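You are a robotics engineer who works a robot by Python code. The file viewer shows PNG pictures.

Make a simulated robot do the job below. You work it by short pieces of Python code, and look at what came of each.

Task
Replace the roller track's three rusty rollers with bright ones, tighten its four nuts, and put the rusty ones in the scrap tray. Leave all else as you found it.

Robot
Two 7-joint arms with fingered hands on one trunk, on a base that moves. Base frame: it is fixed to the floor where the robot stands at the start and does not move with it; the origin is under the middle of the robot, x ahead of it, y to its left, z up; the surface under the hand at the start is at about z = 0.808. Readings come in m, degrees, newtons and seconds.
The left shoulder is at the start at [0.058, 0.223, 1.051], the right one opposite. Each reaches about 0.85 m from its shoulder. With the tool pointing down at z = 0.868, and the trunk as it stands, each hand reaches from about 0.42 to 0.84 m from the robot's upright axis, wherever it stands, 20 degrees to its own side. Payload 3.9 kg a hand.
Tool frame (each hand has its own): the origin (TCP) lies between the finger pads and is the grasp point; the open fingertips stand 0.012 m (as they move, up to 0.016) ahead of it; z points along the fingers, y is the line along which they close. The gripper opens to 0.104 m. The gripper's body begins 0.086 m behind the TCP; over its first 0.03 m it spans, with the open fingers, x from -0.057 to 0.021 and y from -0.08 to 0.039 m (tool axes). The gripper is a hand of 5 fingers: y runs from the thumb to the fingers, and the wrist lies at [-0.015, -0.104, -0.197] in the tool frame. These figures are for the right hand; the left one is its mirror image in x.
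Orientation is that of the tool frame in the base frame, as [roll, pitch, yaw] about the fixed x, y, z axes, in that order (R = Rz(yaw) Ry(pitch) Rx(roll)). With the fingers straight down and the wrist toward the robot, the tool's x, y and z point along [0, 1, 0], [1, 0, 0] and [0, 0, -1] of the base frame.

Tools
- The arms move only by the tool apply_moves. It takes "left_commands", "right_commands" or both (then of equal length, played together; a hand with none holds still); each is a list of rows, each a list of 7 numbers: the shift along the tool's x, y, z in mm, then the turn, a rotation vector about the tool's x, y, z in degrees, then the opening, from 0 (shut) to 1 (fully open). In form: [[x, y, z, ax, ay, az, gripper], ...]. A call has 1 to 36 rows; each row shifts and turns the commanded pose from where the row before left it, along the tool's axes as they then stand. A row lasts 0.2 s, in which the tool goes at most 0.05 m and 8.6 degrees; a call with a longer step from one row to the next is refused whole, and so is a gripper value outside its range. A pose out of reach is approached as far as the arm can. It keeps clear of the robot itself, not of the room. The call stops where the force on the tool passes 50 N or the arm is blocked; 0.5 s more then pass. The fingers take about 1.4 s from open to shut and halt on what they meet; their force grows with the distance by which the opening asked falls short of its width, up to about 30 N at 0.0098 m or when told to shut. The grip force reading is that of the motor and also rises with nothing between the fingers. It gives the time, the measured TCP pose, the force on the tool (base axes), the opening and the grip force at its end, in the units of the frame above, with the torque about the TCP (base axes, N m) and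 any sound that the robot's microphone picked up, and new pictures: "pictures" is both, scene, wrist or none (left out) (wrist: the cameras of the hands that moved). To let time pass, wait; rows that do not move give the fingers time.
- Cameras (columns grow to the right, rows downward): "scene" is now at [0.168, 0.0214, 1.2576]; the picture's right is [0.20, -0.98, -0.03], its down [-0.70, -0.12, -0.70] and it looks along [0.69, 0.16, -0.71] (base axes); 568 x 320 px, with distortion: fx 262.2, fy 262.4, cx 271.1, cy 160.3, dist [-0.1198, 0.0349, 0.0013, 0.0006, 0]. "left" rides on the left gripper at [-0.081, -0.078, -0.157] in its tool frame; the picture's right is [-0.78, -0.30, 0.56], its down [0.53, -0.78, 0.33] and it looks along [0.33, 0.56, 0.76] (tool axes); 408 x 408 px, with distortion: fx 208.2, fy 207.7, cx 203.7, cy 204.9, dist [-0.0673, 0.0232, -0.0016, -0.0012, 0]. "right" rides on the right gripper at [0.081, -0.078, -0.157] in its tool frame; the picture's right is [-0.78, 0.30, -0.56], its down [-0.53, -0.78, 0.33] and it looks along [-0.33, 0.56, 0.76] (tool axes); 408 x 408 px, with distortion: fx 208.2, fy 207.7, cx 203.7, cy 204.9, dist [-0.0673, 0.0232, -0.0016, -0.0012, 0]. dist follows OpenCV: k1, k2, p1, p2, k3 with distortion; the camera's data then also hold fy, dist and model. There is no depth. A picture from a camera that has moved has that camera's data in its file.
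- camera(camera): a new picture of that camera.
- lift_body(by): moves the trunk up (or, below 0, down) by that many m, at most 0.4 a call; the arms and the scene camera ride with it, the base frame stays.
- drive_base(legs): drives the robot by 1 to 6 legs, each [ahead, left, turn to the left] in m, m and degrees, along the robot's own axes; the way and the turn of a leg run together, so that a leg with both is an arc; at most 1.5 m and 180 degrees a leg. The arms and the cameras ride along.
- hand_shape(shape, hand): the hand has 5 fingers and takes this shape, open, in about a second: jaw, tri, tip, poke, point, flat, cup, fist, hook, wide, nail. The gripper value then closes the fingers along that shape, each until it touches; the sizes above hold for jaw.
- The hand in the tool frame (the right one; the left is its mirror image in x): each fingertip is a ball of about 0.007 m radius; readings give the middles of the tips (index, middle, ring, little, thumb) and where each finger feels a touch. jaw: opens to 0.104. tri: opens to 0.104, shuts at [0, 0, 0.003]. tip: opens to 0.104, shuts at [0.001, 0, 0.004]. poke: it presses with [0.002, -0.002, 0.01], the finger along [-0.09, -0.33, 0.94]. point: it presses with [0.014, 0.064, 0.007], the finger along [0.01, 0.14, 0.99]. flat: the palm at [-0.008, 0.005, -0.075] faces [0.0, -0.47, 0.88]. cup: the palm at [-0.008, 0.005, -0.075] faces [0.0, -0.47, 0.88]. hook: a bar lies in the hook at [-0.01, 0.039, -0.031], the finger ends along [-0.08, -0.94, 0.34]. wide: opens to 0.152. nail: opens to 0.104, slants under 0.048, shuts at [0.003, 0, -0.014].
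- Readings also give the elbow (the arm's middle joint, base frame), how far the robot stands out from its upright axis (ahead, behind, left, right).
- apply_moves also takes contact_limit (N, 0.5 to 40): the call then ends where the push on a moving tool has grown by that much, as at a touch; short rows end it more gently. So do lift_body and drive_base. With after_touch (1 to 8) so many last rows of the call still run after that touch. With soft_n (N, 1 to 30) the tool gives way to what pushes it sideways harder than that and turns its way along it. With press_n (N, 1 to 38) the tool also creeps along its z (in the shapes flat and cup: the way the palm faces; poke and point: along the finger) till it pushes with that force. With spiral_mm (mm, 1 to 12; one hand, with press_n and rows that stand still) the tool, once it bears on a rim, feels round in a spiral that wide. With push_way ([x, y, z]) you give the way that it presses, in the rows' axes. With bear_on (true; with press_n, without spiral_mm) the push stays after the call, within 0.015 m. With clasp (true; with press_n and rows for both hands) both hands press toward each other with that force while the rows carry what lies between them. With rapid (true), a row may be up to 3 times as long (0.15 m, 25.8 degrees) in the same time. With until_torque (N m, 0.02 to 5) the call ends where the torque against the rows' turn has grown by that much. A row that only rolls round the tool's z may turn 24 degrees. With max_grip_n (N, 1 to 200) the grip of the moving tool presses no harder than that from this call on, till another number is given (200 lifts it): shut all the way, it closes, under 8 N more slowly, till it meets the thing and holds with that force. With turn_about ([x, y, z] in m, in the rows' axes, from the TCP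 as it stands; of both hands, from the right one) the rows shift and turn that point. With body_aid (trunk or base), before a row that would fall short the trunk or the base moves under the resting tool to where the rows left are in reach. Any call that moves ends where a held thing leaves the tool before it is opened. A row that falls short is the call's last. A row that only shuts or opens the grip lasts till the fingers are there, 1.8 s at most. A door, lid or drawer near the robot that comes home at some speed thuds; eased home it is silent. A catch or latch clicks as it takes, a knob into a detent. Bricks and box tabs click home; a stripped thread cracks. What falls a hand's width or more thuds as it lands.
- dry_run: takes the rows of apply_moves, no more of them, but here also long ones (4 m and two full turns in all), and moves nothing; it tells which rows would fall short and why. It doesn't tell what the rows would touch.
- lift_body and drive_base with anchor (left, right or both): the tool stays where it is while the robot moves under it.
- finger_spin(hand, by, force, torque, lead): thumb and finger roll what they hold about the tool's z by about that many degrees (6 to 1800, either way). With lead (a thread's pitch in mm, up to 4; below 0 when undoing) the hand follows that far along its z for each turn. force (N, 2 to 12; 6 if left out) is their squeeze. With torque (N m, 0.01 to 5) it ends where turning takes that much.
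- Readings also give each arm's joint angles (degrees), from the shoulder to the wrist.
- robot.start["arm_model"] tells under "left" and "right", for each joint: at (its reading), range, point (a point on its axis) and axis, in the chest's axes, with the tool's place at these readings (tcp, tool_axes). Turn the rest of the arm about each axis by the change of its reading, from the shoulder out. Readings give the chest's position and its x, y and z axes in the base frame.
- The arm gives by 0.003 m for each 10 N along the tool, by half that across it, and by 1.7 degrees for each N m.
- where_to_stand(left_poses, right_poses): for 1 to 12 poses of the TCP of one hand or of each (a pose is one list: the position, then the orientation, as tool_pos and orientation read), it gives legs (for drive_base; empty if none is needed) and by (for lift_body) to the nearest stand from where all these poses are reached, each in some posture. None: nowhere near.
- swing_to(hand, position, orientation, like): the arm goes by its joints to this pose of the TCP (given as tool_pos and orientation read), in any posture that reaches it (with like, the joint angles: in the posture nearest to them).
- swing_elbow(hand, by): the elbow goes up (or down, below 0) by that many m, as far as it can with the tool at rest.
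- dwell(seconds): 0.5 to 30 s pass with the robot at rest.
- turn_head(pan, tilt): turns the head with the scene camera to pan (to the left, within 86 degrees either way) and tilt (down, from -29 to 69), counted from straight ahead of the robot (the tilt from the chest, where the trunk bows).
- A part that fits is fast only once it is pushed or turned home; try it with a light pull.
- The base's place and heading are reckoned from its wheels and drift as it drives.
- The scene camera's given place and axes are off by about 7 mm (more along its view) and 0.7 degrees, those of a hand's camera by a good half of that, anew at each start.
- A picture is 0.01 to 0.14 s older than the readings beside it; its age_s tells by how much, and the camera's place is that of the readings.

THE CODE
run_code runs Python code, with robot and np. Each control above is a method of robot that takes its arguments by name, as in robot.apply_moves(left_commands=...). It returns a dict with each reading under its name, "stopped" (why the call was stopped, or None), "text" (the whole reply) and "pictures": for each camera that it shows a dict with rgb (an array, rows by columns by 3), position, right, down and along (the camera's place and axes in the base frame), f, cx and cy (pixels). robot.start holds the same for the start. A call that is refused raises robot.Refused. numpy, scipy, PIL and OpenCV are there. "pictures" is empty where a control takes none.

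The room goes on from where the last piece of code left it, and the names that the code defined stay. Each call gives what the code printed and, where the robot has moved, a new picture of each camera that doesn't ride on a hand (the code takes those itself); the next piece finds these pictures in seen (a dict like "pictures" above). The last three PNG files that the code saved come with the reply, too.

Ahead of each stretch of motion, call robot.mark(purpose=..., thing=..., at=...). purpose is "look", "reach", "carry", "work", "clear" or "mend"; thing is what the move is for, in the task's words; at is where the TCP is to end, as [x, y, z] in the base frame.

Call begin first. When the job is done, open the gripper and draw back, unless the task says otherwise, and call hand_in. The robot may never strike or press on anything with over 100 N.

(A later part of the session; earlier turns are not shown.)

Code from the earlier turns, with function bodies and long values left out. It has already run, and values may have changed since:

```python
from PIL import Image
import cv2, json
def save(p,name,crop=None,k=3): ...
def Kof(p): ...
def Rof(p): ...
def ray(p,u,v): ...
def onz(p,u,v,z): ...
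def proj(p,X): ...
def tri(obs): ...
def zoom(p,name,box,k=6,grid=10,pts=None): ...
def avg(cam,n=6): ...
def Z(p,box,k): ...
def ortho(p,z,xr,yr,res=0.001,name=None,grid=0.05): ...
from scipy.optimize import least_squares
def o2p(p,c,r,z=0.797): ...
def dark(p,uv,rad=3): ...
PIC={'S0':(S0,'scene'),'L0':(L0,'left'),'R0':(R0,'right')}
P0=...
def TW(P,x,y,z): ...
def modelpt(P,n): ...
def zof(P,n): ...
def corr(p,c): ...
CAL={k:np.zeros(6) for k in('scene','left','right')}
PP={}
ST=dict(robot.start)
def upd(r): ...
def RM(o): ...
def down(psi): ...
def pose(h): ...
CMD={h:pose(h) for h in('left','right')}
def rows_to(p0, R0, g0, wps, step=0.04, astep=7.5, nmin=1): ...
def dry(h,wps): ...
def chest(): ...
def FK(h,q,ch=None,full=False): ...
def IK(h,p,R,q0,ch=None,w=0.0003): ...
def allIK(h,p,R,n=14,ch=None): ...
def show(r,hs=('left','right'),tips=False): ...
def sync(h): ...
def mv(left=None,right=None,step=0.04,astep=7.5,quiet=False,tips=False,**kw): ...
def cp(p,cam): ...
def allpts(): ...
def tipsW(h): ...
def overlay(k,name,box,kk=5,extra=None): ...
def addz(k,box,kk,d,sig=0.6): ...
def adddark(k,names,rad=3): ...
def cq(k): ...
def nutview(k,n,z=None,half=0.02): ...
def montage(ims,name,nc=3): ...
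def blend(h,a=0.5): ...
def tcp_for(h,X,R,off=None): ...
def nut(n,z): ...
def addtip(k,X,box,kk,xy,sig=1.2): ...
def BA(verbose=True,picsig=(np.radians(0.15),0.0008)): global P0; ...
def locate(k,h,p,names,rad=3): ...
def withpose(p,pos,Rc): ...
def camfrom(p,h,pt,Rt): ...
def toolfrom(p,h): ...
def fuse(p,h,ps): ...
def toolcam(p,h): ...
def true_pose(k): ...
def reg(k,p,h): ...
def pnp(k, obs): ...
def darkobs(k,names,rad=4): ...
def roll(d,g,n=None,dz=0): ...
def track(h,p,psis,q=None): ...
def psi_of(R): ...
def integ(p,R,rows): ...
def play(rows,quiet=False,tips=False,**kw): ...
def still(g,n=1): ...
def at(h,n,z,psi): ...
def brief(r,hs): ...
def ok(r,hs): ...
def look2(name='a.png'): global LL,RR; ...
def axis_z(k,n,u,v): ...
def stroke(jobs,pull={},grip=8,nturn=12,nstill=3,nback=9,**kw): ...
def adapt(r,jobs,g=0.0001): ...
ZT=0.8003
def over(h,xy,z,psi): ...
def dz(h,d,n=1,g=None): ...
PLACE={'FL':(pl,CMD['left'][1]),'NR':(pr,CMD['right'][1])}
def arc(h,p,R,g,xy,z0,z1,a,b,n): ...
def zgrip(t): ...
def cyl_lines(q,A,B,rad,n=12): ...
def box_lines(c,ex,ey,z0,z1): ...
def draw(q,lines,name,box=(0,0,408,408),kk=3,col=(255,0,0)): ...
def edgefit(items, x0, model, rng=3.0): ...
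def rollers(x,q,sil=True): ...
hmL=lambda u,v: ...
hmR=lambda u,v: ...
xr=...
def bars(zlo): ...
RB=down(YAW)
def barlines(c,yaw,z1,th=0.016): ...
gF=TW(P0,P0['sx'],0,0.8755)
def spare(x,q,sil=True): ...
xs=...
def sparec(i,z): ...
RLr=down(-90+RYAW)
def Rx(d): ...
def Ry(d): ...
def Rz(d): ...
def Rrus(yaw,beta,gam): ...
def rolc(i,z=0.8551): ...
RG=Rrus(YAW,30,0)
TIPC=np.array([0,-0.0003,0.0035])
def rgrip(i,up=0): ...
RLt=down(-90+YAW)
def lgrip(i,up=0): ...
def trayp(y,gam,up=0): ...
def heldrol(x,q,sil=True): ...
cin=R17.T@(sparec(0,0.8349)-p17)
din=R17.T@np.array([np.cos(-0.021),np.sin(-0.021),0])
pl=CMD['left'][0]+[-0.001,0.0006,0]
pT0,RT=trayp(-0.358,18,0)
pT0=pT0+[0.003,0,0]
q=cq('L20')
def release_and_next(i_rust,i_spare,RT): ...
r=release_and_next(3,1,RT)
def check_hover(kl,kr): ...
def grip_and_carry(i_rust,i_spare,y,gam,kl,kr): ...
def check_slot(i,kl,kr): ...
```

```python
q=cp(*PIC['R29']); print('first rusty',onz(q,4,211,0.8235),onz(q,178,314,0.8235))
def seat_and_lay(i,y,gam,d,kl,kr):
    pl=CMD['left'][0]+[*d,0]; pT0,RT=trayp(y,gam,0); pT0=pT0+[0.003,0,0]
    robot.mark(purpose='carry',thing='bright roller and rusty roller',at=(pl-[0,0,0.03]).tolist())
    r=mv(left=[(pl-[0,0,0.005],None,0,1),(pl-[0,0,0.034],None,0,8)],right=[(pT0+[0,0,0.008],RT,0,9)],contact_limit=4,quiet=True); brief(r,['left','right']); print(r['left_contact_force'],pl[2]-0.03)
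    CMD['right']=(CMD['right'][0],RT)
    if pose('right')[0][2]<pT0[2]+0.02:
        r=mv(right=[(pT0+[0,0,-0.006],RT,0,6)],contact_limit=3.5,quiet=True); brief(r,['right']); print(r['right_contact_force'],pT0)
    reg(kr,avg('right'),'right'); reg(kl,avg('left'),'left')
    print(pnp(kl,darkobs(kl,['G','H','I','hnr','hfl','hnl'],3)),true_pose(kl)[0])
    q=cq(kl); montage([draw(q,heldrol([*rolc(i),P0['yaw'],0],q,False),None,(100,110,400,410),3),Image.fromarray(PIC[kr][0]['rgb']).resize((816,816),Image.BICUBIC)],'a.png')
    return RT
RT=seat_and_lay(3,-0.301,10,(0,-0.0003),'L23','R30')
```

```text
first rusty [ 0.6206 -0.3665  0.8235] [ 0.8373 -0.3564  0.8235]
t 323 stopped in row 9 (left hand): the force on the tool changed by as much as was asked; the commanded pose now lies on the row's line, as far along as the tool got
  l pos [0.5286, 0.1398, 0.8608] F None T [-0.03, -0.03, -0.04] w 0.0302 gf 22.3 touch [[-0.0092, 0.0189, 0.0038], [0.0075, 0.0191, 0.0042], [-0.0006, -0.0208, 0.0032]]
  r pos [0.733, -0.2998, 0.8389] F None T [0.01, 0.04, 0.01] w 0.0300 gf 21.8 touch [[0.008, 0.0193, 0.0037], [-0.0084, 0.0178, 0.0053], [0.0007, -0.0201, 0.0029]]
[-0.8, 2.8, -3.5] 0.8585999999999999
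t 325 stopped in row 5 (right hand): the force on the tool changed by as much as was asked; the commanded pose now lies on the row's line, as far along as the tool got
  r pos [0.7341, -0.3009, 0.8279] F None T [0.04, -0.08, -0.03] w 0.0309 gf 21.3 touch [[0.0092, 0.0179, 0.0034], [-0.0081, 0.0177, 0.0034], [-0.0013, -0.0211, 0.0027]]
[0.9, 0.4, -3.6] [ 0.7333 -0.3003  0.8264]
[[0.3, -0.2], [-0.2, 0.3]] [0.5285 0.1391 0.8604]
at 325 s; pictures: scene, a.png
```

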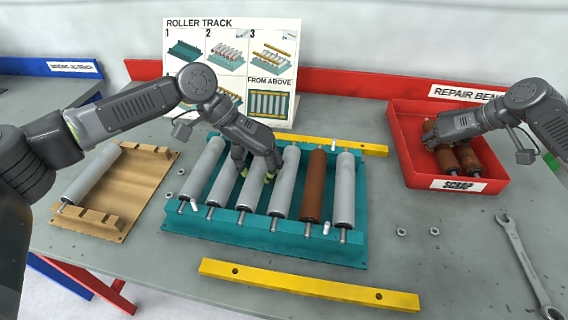

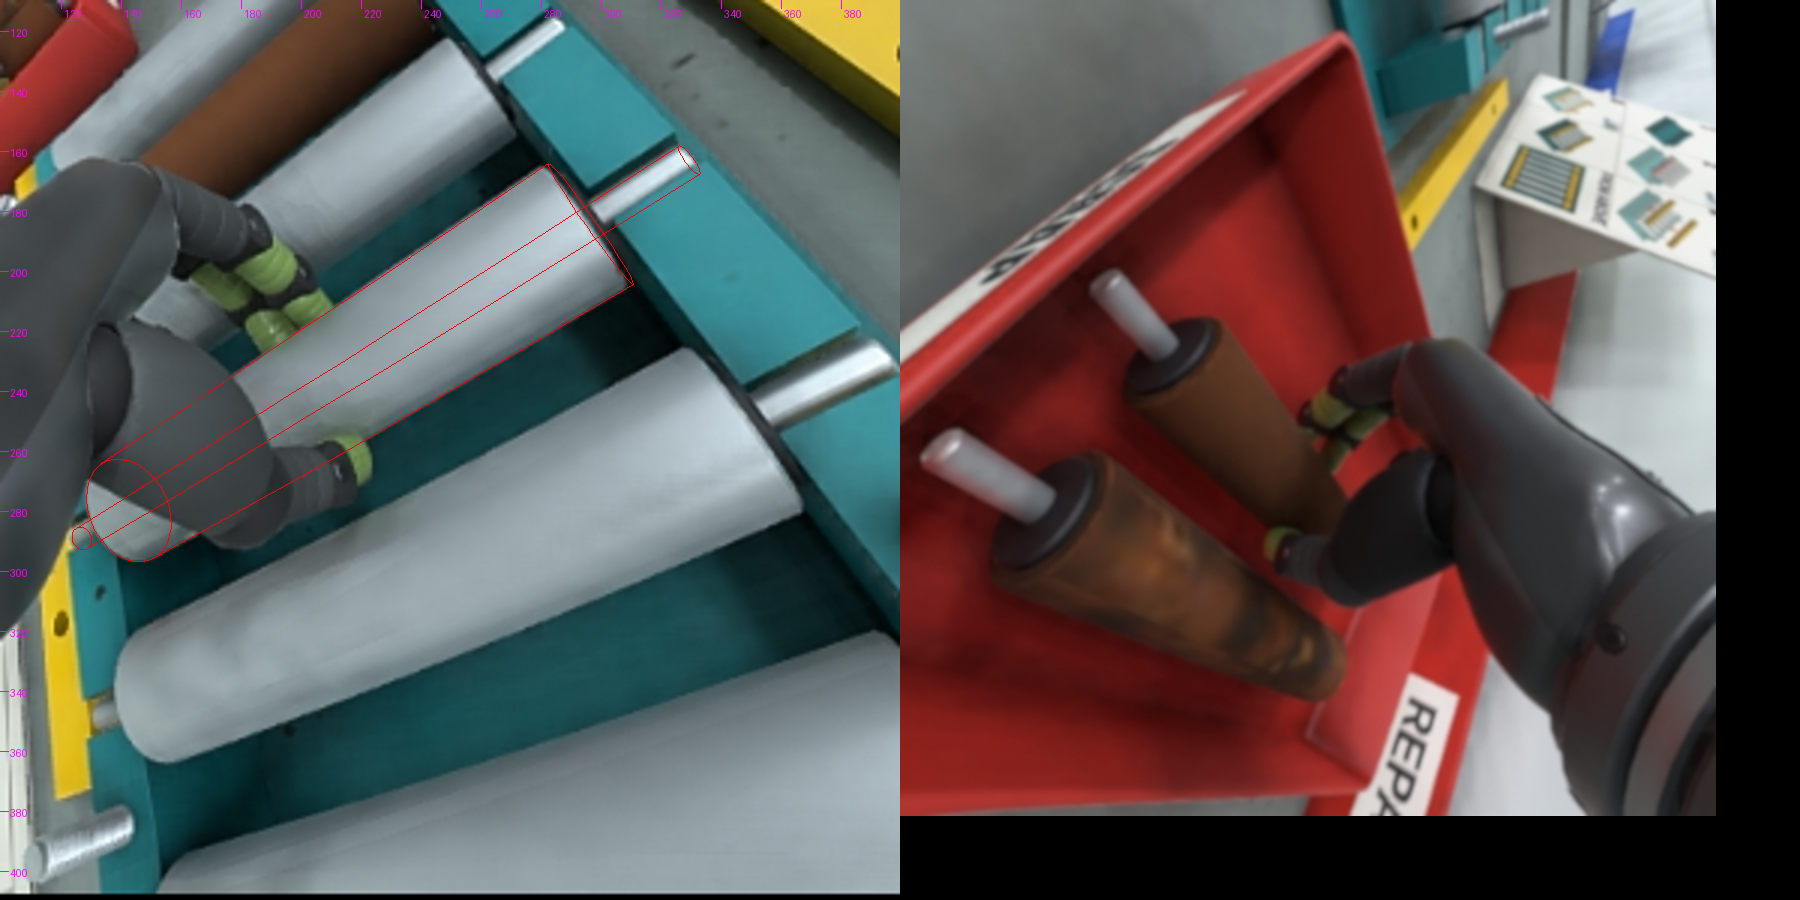

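```python
def release_and_next(i_rust,i_spare,shift):
    pl=CMD['left'][0]+[0,0,-0.0012]; pr=CMD['right'][0]+[0,shift,-0.0007]; g=sparec(i_spare,0.8349)-RLr@TIPC
    robot.mark(purpose='reach',thing='last rusty roller and last bright roller',at=rgrip(i_rust,0.045).tolist())
    return mv(left=[(pl,None,0,3),(pl,None,0.47,1),(pl+[0,0,0.03],None,0.47,2),(pl+[-0.003,0.02,0.06],None,0.47,1),(g+[0,-0.02,0.075],RLr,0.47,10),(g+[0,0,0.045],RLr,0.47,2)],
      right=[(pr,None,0,3),(pr,None,0.45,1),(pr+[0,0.002,0.03],None,0.45,2),(pr+[-0.01,0.015,0.085],None,0.47,2),(rgrip(i_rust,0.075)+[0.01,-0.03,0],RG,0.47,9),(rgrip(i_rust,0.045),RG,0.47,2)],quiet=True)
r=release_and_next(5,2,-0.009); brief(r,['left','right'])
check_hover('L24','R31')
```

```text
t 331 
  l pos [0.4861, 0.5503, 0.883] F None T [0.01, 0.02, -0.01] w 0.0488 gf 0.1 touch []
  r pos [0.5227, 0.0138, 0.903] F None T [-0.02, -0.05, 0.04] w 0.0482 gf 0.1 touch []
[[-0.0, -0.2], [-0.2, 0.2], [0.2, 0.1]] [0.4859 0.5514 0.8822] [0.4873 0.551  0.8834]
[[0.4, -0.6], [-0.5, -0.0], [0.1, 0.7]] [0.522  0.0141 0.9032] [0.5226 0.0154 0.9031]
at 331 s; pictures: scene, a.png
```

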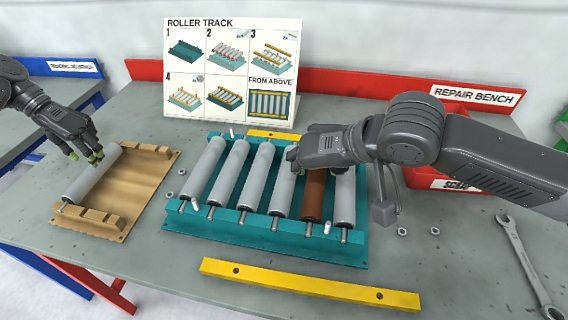

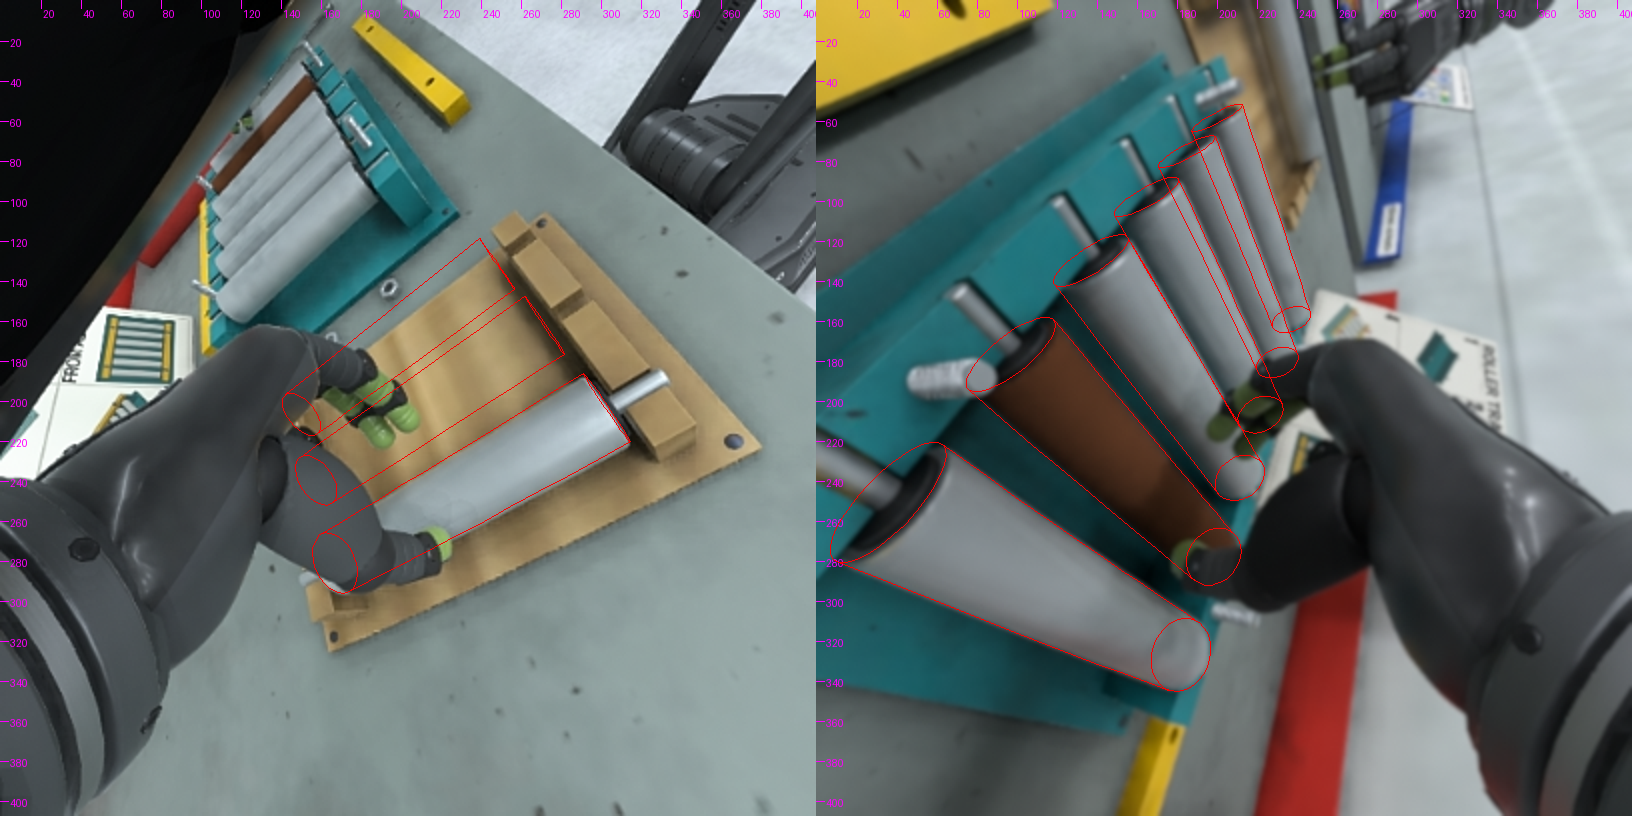

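```python
print(ST['left_joint angles'],dry('left',[(sparec(2,0.8384),RLr),(sparec(2,0.93),RLr),(lgrip(5,0.075),RLt),(lgrip(5),RLt)]).split('\n')[0])
if grip_and_carry(5,2,-0.252,0,'L24','R31'): cw=check_slot(5,'L25','R32')
```

```text
[101.4, 58.8, -85.4, 30.5, 119.0, -110.5, -111.8] every row is in reach
t 334 
  l pos [0.4883, 0.5488, 0.8366] F [-0.15, -1.5, 0.04] T [0.01, 0.03, 0.0] w 0.0283 gf 22.1 touch [[-0.0088, 0.016, 0.0039], [0.0091, 0.0165, 0.0032], [0.0003, -0.0225, 0.0032]]
  r pos [0.5223, 0.0144, 0.8582] F [0.59, -0.47, 1.69] T [-0.03, 0.0, -0.01] w 0.0322 gf 15.0 touch [[0.0074, 0.019, 0.0033], [-0.0096, 0.0185, 0.0042], [-0.0014, -0.0209, 0.0018]]
t 339 
  l pos [0.5248, 0.013, 0.8883] F None T [-0.03, 0.03, -0.01] w 0.0263 gf 22.5 touch [[-0.009, 0.0168, 0.0051], [0.0079, 0.0159, 0.0038], [-0.0003, -0.0225, 0.0024]]
  r pos [0.7312, -0.2519, 0.8773] F None T [0.0, 0.03, -0.01] w 0.0302 gf 22.0 touch [[0.0094, 0.019, 0.0035], [-0.0093, 0.0188, 0.0035], [-0.0007, -0.0194, 0.0016]]
Traceback (most recent call last):
  File "code69", line 15, in check_slot
    print(pnp(kl,darkobs(kl,['G','H','I','hnr','hfl','hnl'],3)),true_pose(kl)[0],CMD['left'][0])
          ~~~^^^^^^^^^^^^^^^^^^^^^^^^^^^^^^^^^^^^^^^^^^^^^^^^^^
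  File "code22", line 10, in pnp
    so=least_squares(f,np.zeros(6),x_scale=1e-3,loss='soft_l1'); PP[k]=so.x; return (so.fun[:-6].reshape(-1,2)*sg).round(1).tolist()
  File "code22", line 9, in <lambda>
    f=lambda e:np.r_[((proj(corr(p,CAL[h]+e),X)-U)/sg).ravel(),e/np.r_[[np.radians(.12)]*3,[.0007]*3]]
                       ~~~~^^^^^^^^^^^^^^^^^^^^
  File "code2", line 13, in proj
    X=np.atleast_2d(np.array(X,float)); c=(X-p['position'])@Rof(p).T
                                           ~^~~~~~~~~~~~~~
ValueError: operands could not be broadcast together with shapes (1,0) (3,)
at 339 s; pictures: scene
```

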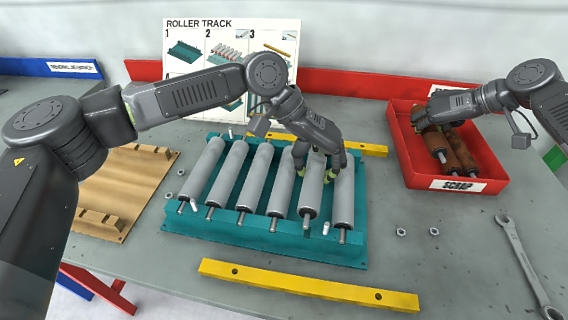

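```python
def maskL(u,v): return (u<226 and 150<v<300) or (u<130 and v>150)
def edge_pose(k,model,mask,rng=3.0):
    p,h=PIC[k]; e=np.zeros(6); im=cv2.GaussianBlur(p['rgb'].astype(np.float32),(0,0),0.7)
    for it in range(3):
        q=corr(p,CAL[h]+e); X=[];P=[];N=[]
        for Ln in model(q):
            if (((Ln-q['position'])@q['along'])<0.05).any(): continue
            uv=proj(q,Ln); t=np.gradient(uv,axis=0); t/=np.linalg.norm(t,axis=1)[:,None]; nn=np.c_[-t[:,1],t[:,0]]
            for i in range(len(uv)):
                if not(6<uv[i,0]<402 and 6<uv[i,1]<402) or mask(*uv[i]): continue
                s_=np.arange(-rng,rng+.01,.25); Pp=(uv[i]+s_[:,None]*nn[i]).astype(np.float32)
                v=cv2.remap(im,Pp[None,:,0],Pp[None,:,1],cv2.INTER_CUBIC)[0]; g=np.linalg.norm(np.gradient(v,axis=0),axis=1); j=g.argmax()
                if 0<j<len(s_)-1 and g[j]>2.5: X.append(Ln[i]);P.append(Pp[j]);N.append(nn[i])
        f=lambda e:np.r_[((proj(corr(p,CAL[h]+e),X)-P)*N).sum(1)/0.8,e/np.r_[[np.radians(.12)]*3,[.0007]*3]]
        so=least_squares(f,e,x_scale=1e-3,loss='soft_l1'); e=so.x
    PP[k]=e; return len(X),np.median(np.abs(so.fun[:-6])).round(2)
def nb(q,ids): return sum([heldrol([*rolc(j),P0['yaw'],0],q,True)[:2] for j in ids],[])+sum([cyl_lines(q,rolc(j)+[0.0,0,0],rolc(j)+[0.08,-0.002,0],0.02,8)[:2] for j in ids],[])
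print(edge_pose('L25',lambda q:nb(q,(3,4)),maskL),true_pose('L25')[0],CMD['left'][0])
q=cq('L25'); p,R=true_pose('L25'); cw=p+R@(cin+[-0.001,-0.0022,0]); dw=R@din
Ls=heldrol([*cw,np.arctan2(dw[1],dw[0]),dw[2]],q,False)+sum([heldrol([*rolc(j),P0['yaw'],0],q,False)[4:] for j in(4,6)],[]); print(cw,dw,rolc(5,0.8851))
montage([draw(q,Ls,None,(110,240,200,370),6),draw(q,Ls,None,(260,120,408,270),6)],'a.png'); save(PIC['R32'][0],'b.png',k=2)
```

```text
(70, np.float64(0.6)) [0.5246 0.0133 0.8906] [0.5243 0.0147 0.8886]
[0.524  0.0164 0.8869] [ 0.9997 -0.0213 -0.0073] [0.5243 0.015  0.8851]
at 339 s; pictures: a.png, b.png
```

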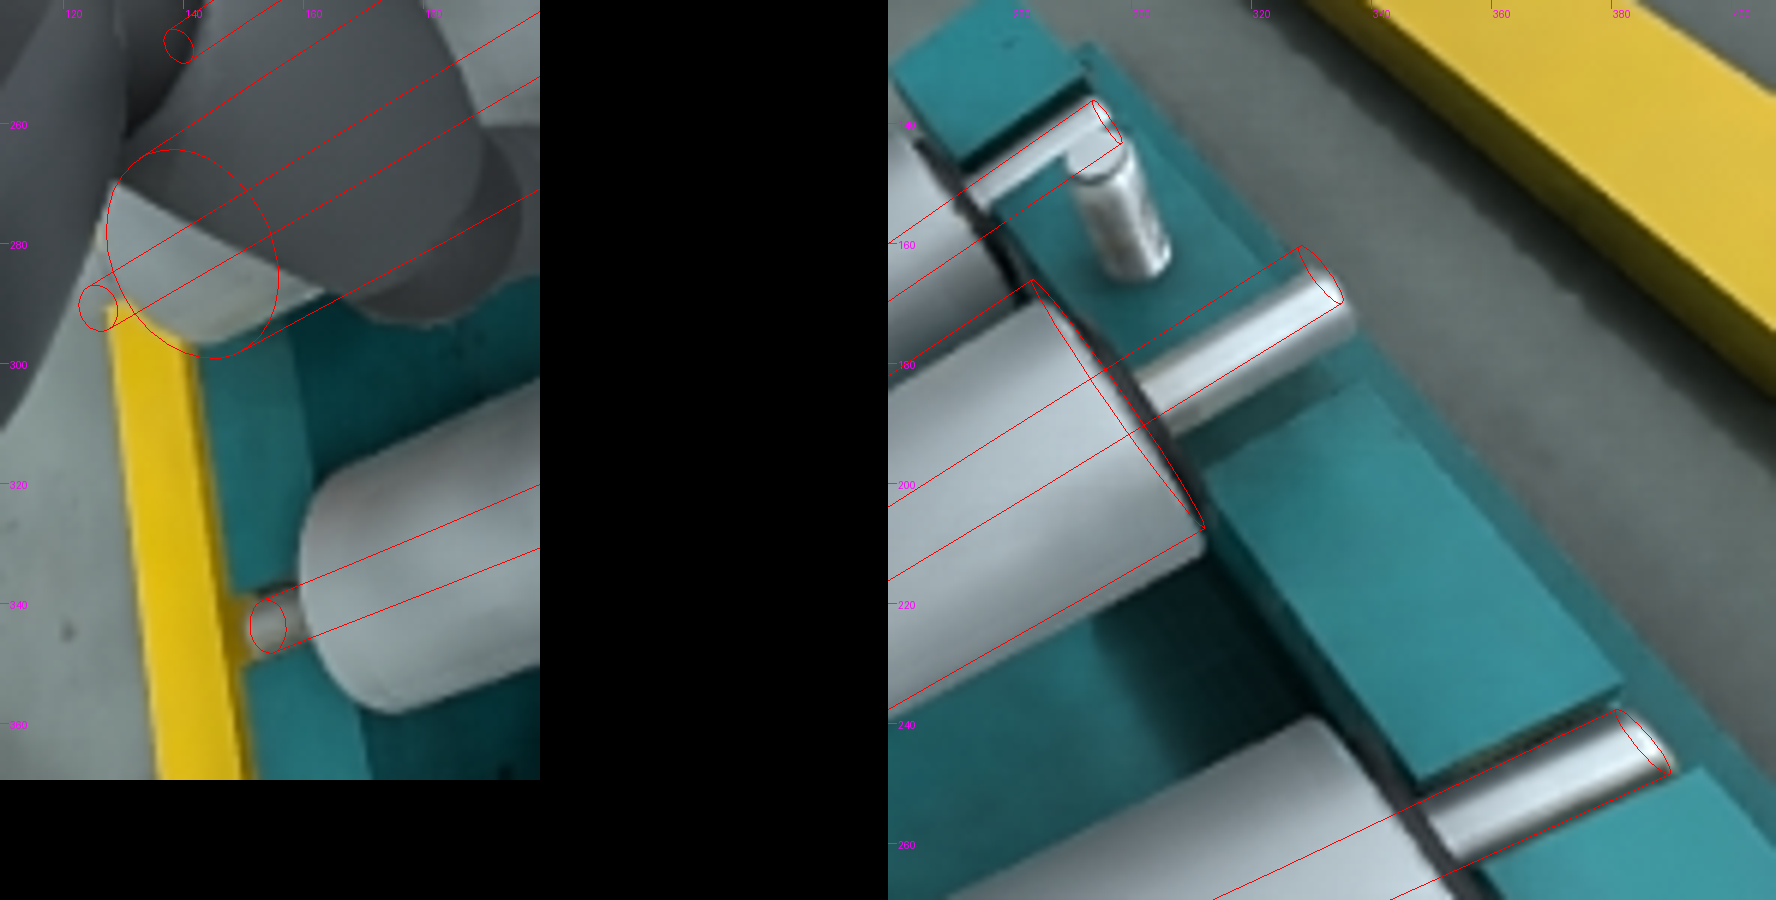

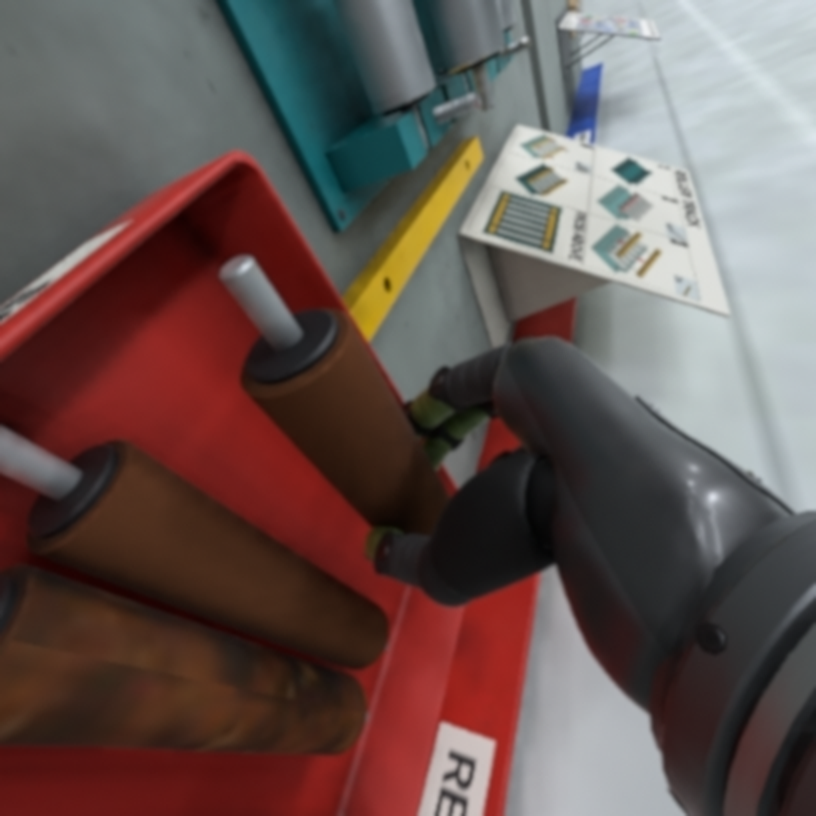

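```python
def fit_lines(q,model,x0,sig,rng=5,mask=None,its=4):
    im=cv2.GaussianBlur(q['rgb'].astype(np.float32),(0,0),0.7); x=np.array(x0,float); x0=x.copy()
    for it in range(its):
        data=[]
        for j,Ln in enumerate(model(x)):
            uv=proj(q,Ln); t=np.gradient(uv,axis=0); t/=np.linalg.norm(t,axis=1)[:,None]; nn=np.c_[-t[:,1],t[:,0]]
            for i in range(len(uv)):
                if not(4<uv[i,0]<im.shape[1]-4 and 4<uv[i,1]<im.shape[0]-4) or (mask and mask(*uv[i])): continue
                rr=rng if it<2 else 2; s_=np.arange(-rr,rr+.01,.25); P=(uv[i]+s_[:,None]*nn[i]).astype(np.float32)
                v=cv2.remap(im,P[None,:,0],P[None,:,1],cv2.INTER_CUBIC)[0]; g=np.linalg.norm(np.gradient(v,axis=0),axis=1); k=g.argmax()
                if 0<k<len(s_)-1 and g[k]>2.0: data.append((j,i,P[k],nn[i]))
        def f(x):
            M=[proj(q,L_) for L_ in model(x)]; return np.r_[[(M[j][i]-P)@n_/0.6 for j,i,P,n_ in data],(x-x0)/np.array(sig)]
        so=least_squares(f,x,x_scale=1e-3,loss='soft_l1'); x=so.x
    print('n',len(data),'med',np.median(np.abs(so.fun[:len(data)])).round(2)); return x
def hm(x):
    d=np.array([np.cos(x[3]),np.sin(x[3]),x[4]]); c=x[:3]; a=cyl_lines(q,c+d*0.068,c+d*0.086,0.02,5)[:2]; far=max(a,key=lambda L_:proj(q,L_)[0,1])
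    return heldrol(x,q,True)+[far]
xh=fit_lines(q,hm,[cw[0],cw[1]+0.001,cw[2],-0.04,dw[2]],[.0005,.003,.0015,.03,.01]); print(xh,'want',rolc(5,0.8851),P0['yaw'])
Ls=heldrol(xh,q,False); montage([draw(q,Ls,None,(110,240,200,370),6),draw(q,Ls,None,(220,120,368,270),6)],'a.png')
q2=cp(*PIC['R32']); print('second rusty',onz(q2,38,240,0.8235),onz(q2,183,317,0.8235),'left rim',onz(q2,150,130,0.855),onz(q2,185,176,0.855))
```

```text
n 47 med 0.52
[ 0.524   0.0166  0.8876 -0.0521  0.0065] want [0.5243 0.015  0.8851] -0.024956652243034404
second rusty [ 0.6408 -0.3111  0.8235] [ 0.8327 -0.2977  0.8235] left rim [ 0.6352 -0.2047  0.855 ] [ 0.6933 -0.1953  0.855 ]
at 339 s; pictures: a.png
```

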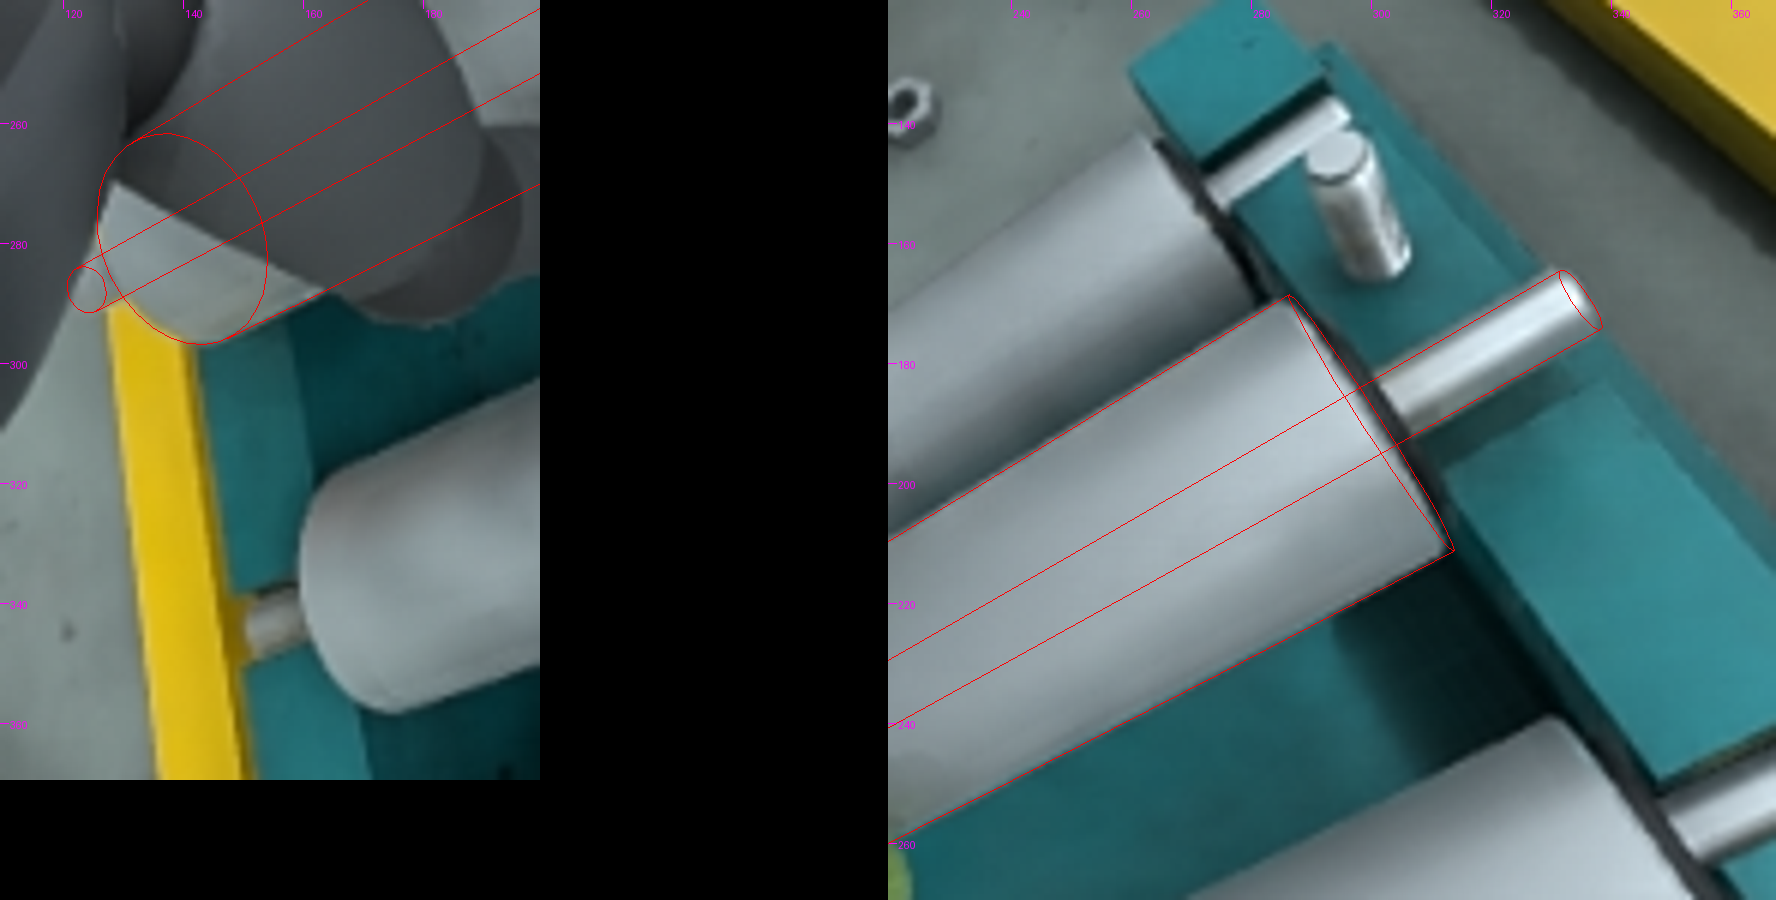

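```python
pl=CMD['left'][0]+[0,-0.0016,0]; Rl5=Rz(1.55)@CMD['left'][1]; pT0,RT=trayp(-0.255,0,0); pT0=pT0+[0.003,0,0]
robot.mark(purpose='carry',thing='last bright roller and last rusty roller',at=(pl-[0,0,0.032]).tolist())
r=mv(left=[(pl-[0,0,0.004],Rl5,0,2),(pl-[0,0,0.036],None,0,8)],right=[(pT0+[0,0,0.008],RT,0,10)],contact_limit=4.5,quiet=True); brief(r,['left','right']); print(r['left_contact_force'],r['right_contact_force'])
CMD['right']=(CMD['right'][0],RT)
if pose('right')[0][2]<pT0[2]+0.02 and 'right hand' not in (r['stopped'] or ''):
    r=mv(right=[(pT0+[0,0,-0.006],RT,0,6)],contact_limit=3.5,quiet=True); brief(r,['right']); print(r['right_contact_force'],pT0)
reg('R33',avg('right'),'right'); reg('L26',avg('left'),'left')
print(edge_pose('L26',lambda q:nb(q,(3,4)),maskL),true_pose('L26')[0])
q=cq('L26'); montage([draw(q,heldrol([*rolc(5),P0['yaw'],0],q,False),None,(100,110,400,410),3),Image.fromarray(PIC['R33'][0]['rgb']).resize((816,816),Image.BICUBIC)],'a.png')
```

```text
t 342 stopped in row 10 (left hand): the force on the tool changed by as much as was asked; the commanded pose now lies on the row's line, as far along as the tool got
  l pos [0.5249, 0.0127, 0.8606] F None T [-0.12, 0.0, -0.14] w 0.0267 gf 21.3 touch [[-0.0094, 0.0154, 0.0045], [0.0092, 0.017, 0.004], [0.0005, -0.0227, 0.0027]]
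  r pos [0.7289, -0.2527, 0.8415] F None T [0.04, 0.0, -0.01] w 0.0298 gf 21.6 touch [[0.0089, 0.0196, 0.0029], [-0.0081, 0.019, 0.0037], [-0.0007, -0.0192, 0.004]]
[-1.1, 1.2, -4.2] [-0.1, 0.1, -4.5]
t 344 stopped in row 6 (right hand): the force on the tool changed by as much as was asked; the commanded pose now lies on the row's line, as far along as the tool got
  r pos [0.7322, -0.2541, 0.8282] F None T [-0.05, -0.02, -0.02] w 0.0298 gf 21.9 touch [[0.008, 0.0198, 0.003], [-0.0082, 0.0192, 0.004], [0.0003, -0.0211, 0.002]]
[-0.7, 1.7, -3.2] [ 0.731  -0.2548  0.8265]
(68, np.float64(0.63)) [0.5254 0.0123 0.8614]
at 344 s; pictures: scene, a.png
```

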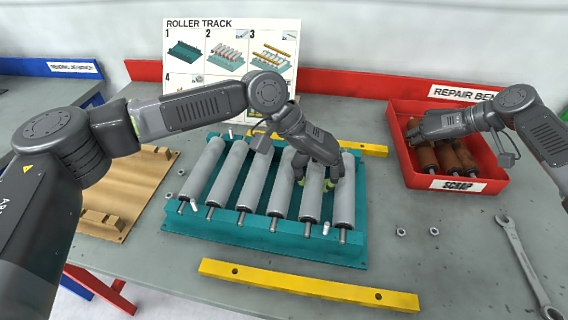

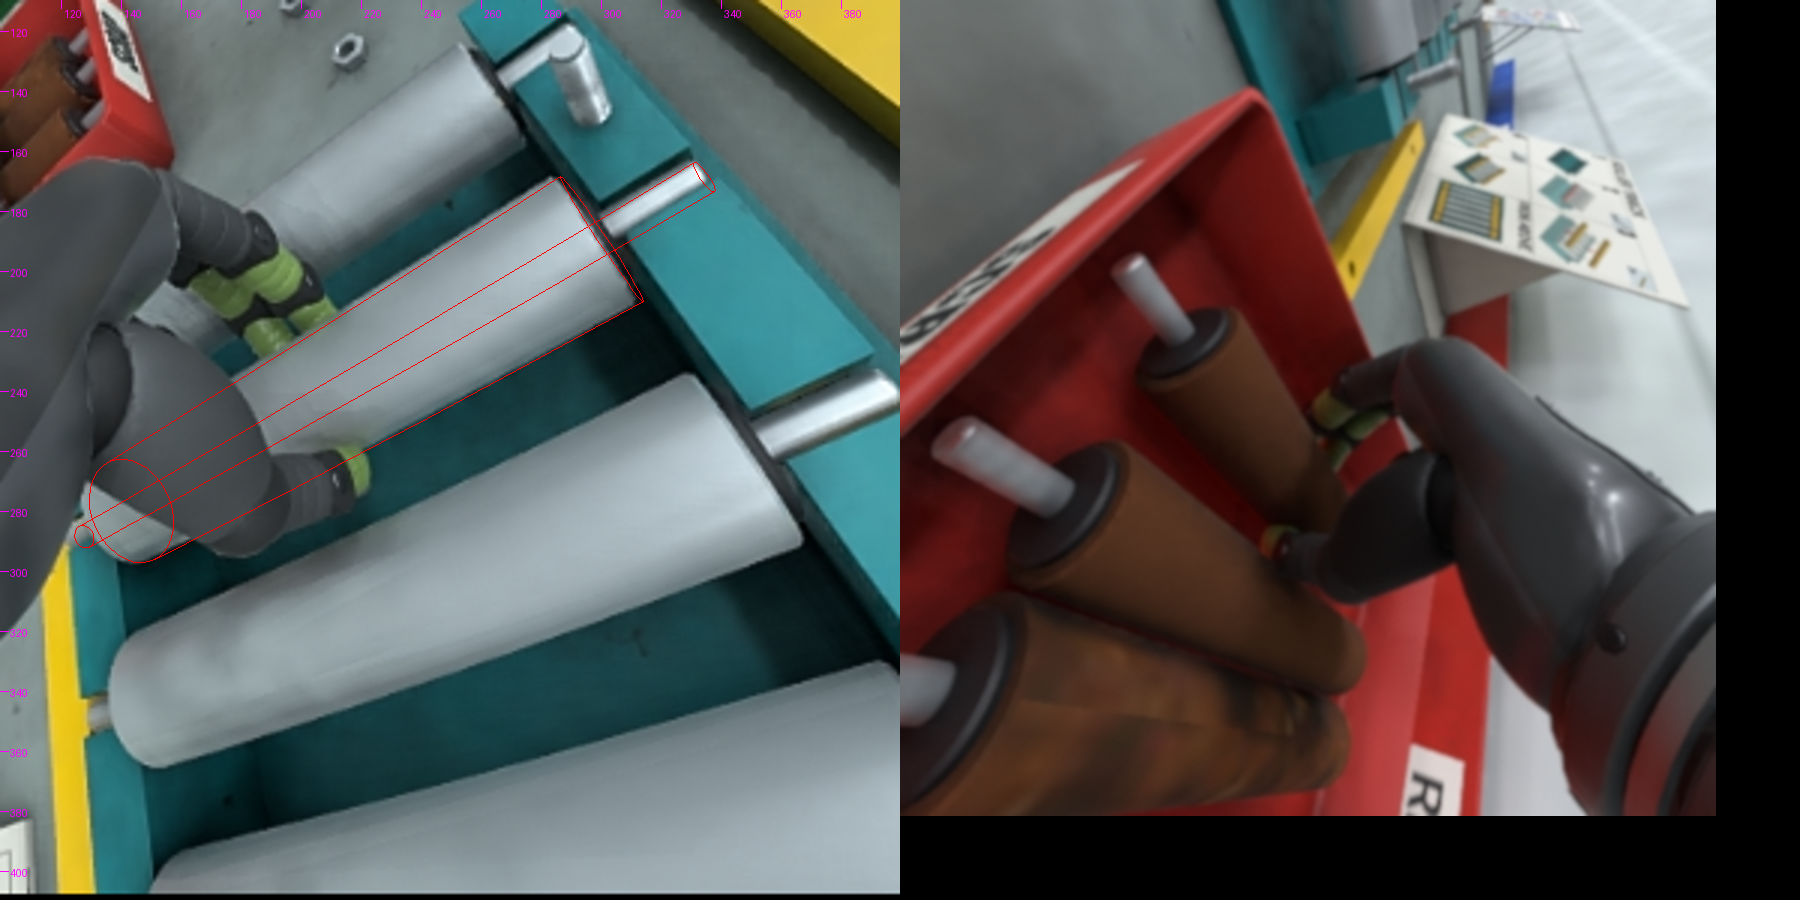

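```python
pl=CMD['left'][0]+[0,0,-0.0015]; pr=CMD['right'][0]+[0,0,-0.001]
bn=PLACE['BN'][0]; bf=PLACE['BF'][0]; print(bn,bf)
robot.mark(purpose='reach',thing='near bar and far bar',at=(bf+[0,0,0.04]).tolist())
r=mv(left=[(pl,None,0,1),(pl,None,0.47,1),(pl+[0,0,0.03],None,0.47,2),(pl+[-0.005,0,0.065],None,0.47,1),(bn+[0.01,0,0.11],RB,0.42,13),(bn+[0,0,0.035],RB,0.42,3)],
     right=[(pr,None,0,1),(pr,None,0.44,1),(pr+[0,0,0.03],None,0.44,2),(pr+[-0.01,0.005,0.08],None,0.44,1),(bf+[-0.005,-0.01,0.125],RB,0.42,13),(bf+[0,0,0.04],RB,0.42,3)],quiet=True); brief(r,['left','right'])
reg('R34',avg('right'),'right'); reg('L27',avg('left'),'left')
print(pnp('L27',darkobs('L27',['hnr'],3)),true_pose('L27')[0],CMD['left'][0])
montage([draw(cq('L27'),barlines(bn,P0['yaw'],ZT+0.016),None,kk=2),draw(cq('R34'),barlines(bf,P0['yaw'],ZT+0.016),None,kk=2)],'a.png')
```

```text
[0.3327 0.0118 0.814 ] [0.7114 0.024  0.8137]
t 350 
  l pos [0.3332, 0.0106, 0.8459] F None T [0.01, 0.0, -0.01] w 0.0444 gf 0.0 touch []
  r pos [0.7101, 0.0224, 0.852] F None T [-0.01, 0.03, -0.02] w 0.0443 gf 0.1 touch []
[[0.0, -0.0]] [0.3333 0.0097 0.8462] [0.3327 0.0118 0.849 ]
at 350 s; pictures: scene, a.png
```

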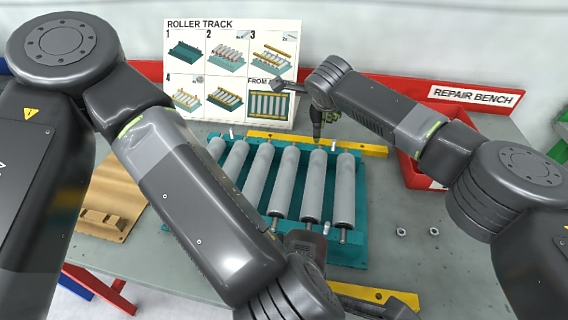

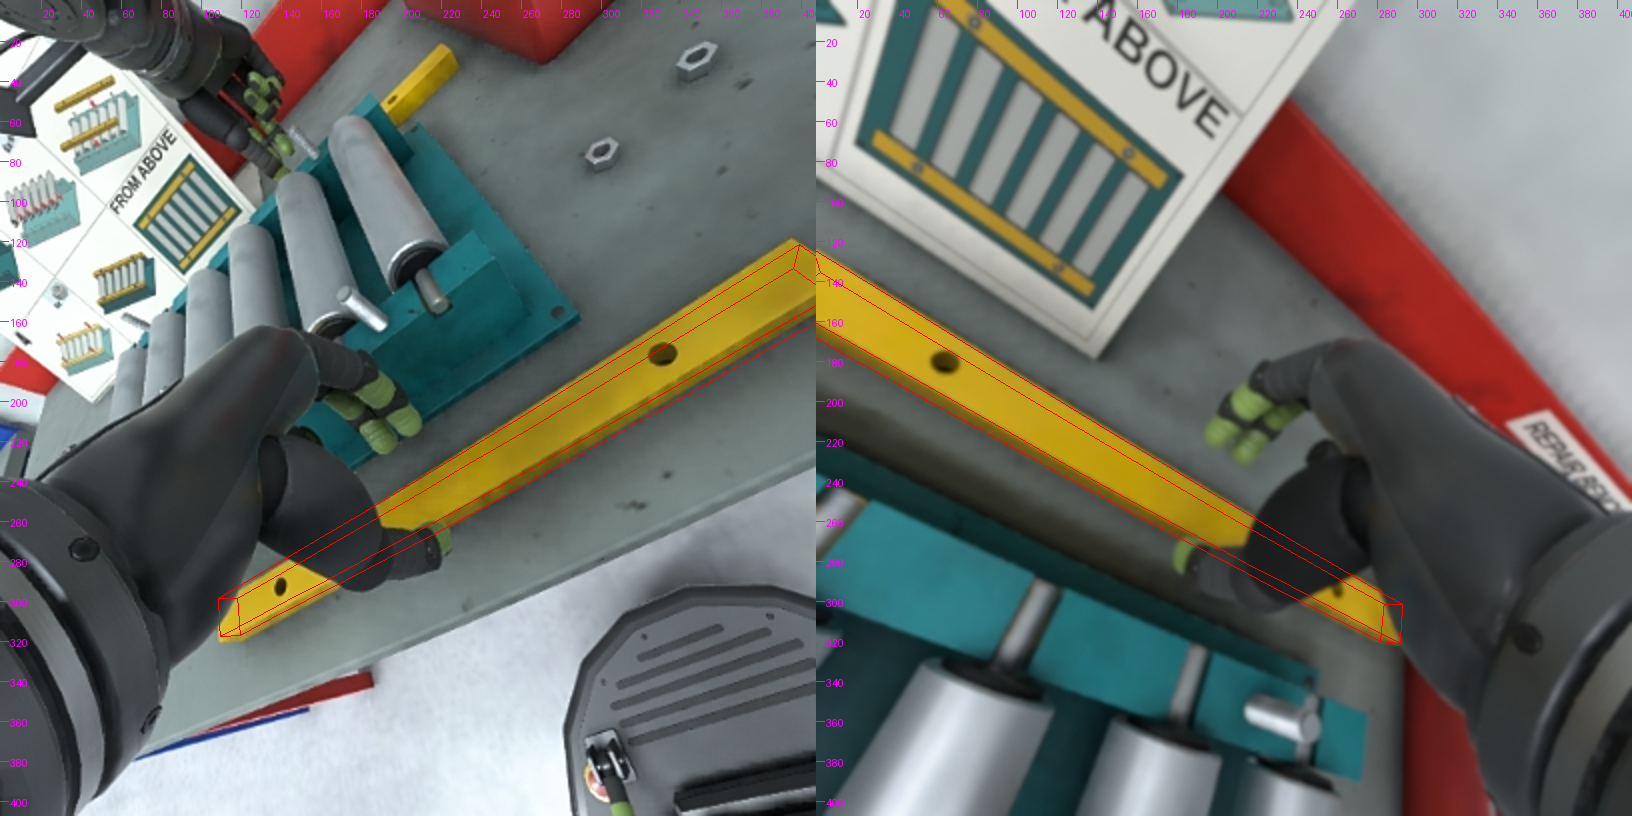

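```python
def barpose(k,uvs,z):
    q=cq(k); H=[onz(q,*dark(q,uv,6 if i==0 else 4),z) for i,uv in enumerate(uvs)]; d=H[0]-H[1]; d=d if d[1]>0 else -d
    return (H[0]+H[1])/2,np.arctan2(-d[0],d[1]),np.linalg.norm(d)
a=barpose('L27',[(331,177),(140,293)],ZT+0.016); b=barpose('R34',[(64.5,181),(260.5,295)],ZT+0.016); print(a,b)
CMD['left']=(true_pose('L27')[0],RB); PP['R34']=np.zeros(6); CMD['right']=(true_pose('R34')[0],RB)
gn=np.array([a[0][0],a[0][1],0.8137]); gf=np.array([bf[0]*0.5+b[0][0]*0.5,bf[1]*0.5+b[0][1]*0.5,0.8137]); print(gn,gf)
robot.mark(purpose='reach',thing='near bar and far bar',at=gf.tolist())
r=mv(left=[(gn+[0,0,0.022],RB,0.42,1),(gn,RB,0.42,3),(gn,RB,0.42,1),(gn,RB,0,1),(gn,RB,0,2)],right=[(gf+[0,0,0.022],RB,0.42,1),(gf,RB,0.42,3),(gf,RB,0.42,1),(gf,RB,0,1),(gf,RB,0,2)],max_grip_n=22,quiet=True); brief(r,['left','right'])
if not r['stopped'] and all(0.016<r[h+'_grip_width']<0.026 for h in('left','right')):
    hF=gF+[0,0,0.036]
    robot.mark(purpose='carry',thing='far bar',at=hF.tolist())
    r=mv(right=[(gf+[0,0,0.015],RB,0,2),(gf+[0,0,0.105],RB,0,3),(hF+[0.003,-0.003,0.012],RB,0,4),(hF,RB,0,2),(hF,RB,0,2)],left=[(gn+[0,0,0.015],RB,0,2),(gn+[0.003,0,0.085],RB,0,5)],quiet=True); brief(r,['left','right'])
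    reg('R35',avg('right'),'right'); reg('L28',avg('left'),'left'); S6=avg('scene')
    q=cq('R35'); draw(q,barlines(gF,P0['yaw'],P0['zb']+0.036)+rollers(xr,q,False),'a.png')
```

```text
(array([0.3312, 0.0126, 0.8163]), np.float64(-0.015043150973014932), np.float64(0.24905866244799865)) (array([0.7139, 0.0265, 0.8163]), np.float64(0.007125926923458971), np.float64(0.24598106577298312))
[0.3312 0.0126 0.8137] [0.7127 0.0252 0.8137]
t 354 
  l pos [0.3307, 0.0143, 0.814] F [0.47, 0.1, -0.01] T [0.01, 0.0, 0.04] w 0.0197 gf 21.9 touch [[-0.0096, 0.0121, 0.0043], [0.0088, 0.0117, 0.0044], [0.0006, -0.0139, 0.0026]]
  r pos [0.7135, 0.0254, 0.8152] F [0.07, -0.06, 0.23] T [-0.04, 0.0, -0.02] w 0.0181 gf 21.8 touch [[0.0087, 0.0114, 0.0035], [-0.0076, 0.0104, 0.0038], [0.0017, -0.0144, 0.0024]]
t 357 
  l pos [0.3346, 0.0152, 0.8997] F [0.12, -0.19, -4.66] T [-0.01, -0.02, 0.0] w 0.0191 gf 21.6 touch [[-0.0082, 0.0118, 0.0041], [0.0079, 0.0099, 0.004], [-0.001, -0.0137, 0.0028]]
  r pos [0.6361, 0.1063, 0.9124] F [0.09, 0.0, -4.64] T [0.01, -0.04, -0.02] w 0.0181 gf 22.3 touch [[0.0091, 0.0115, 0.0043], [-0.0088, 0.0114, 0.0039], [0.0011, -0.0149, 0.003]]
at 357 s; pictures: scene, a.png
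```

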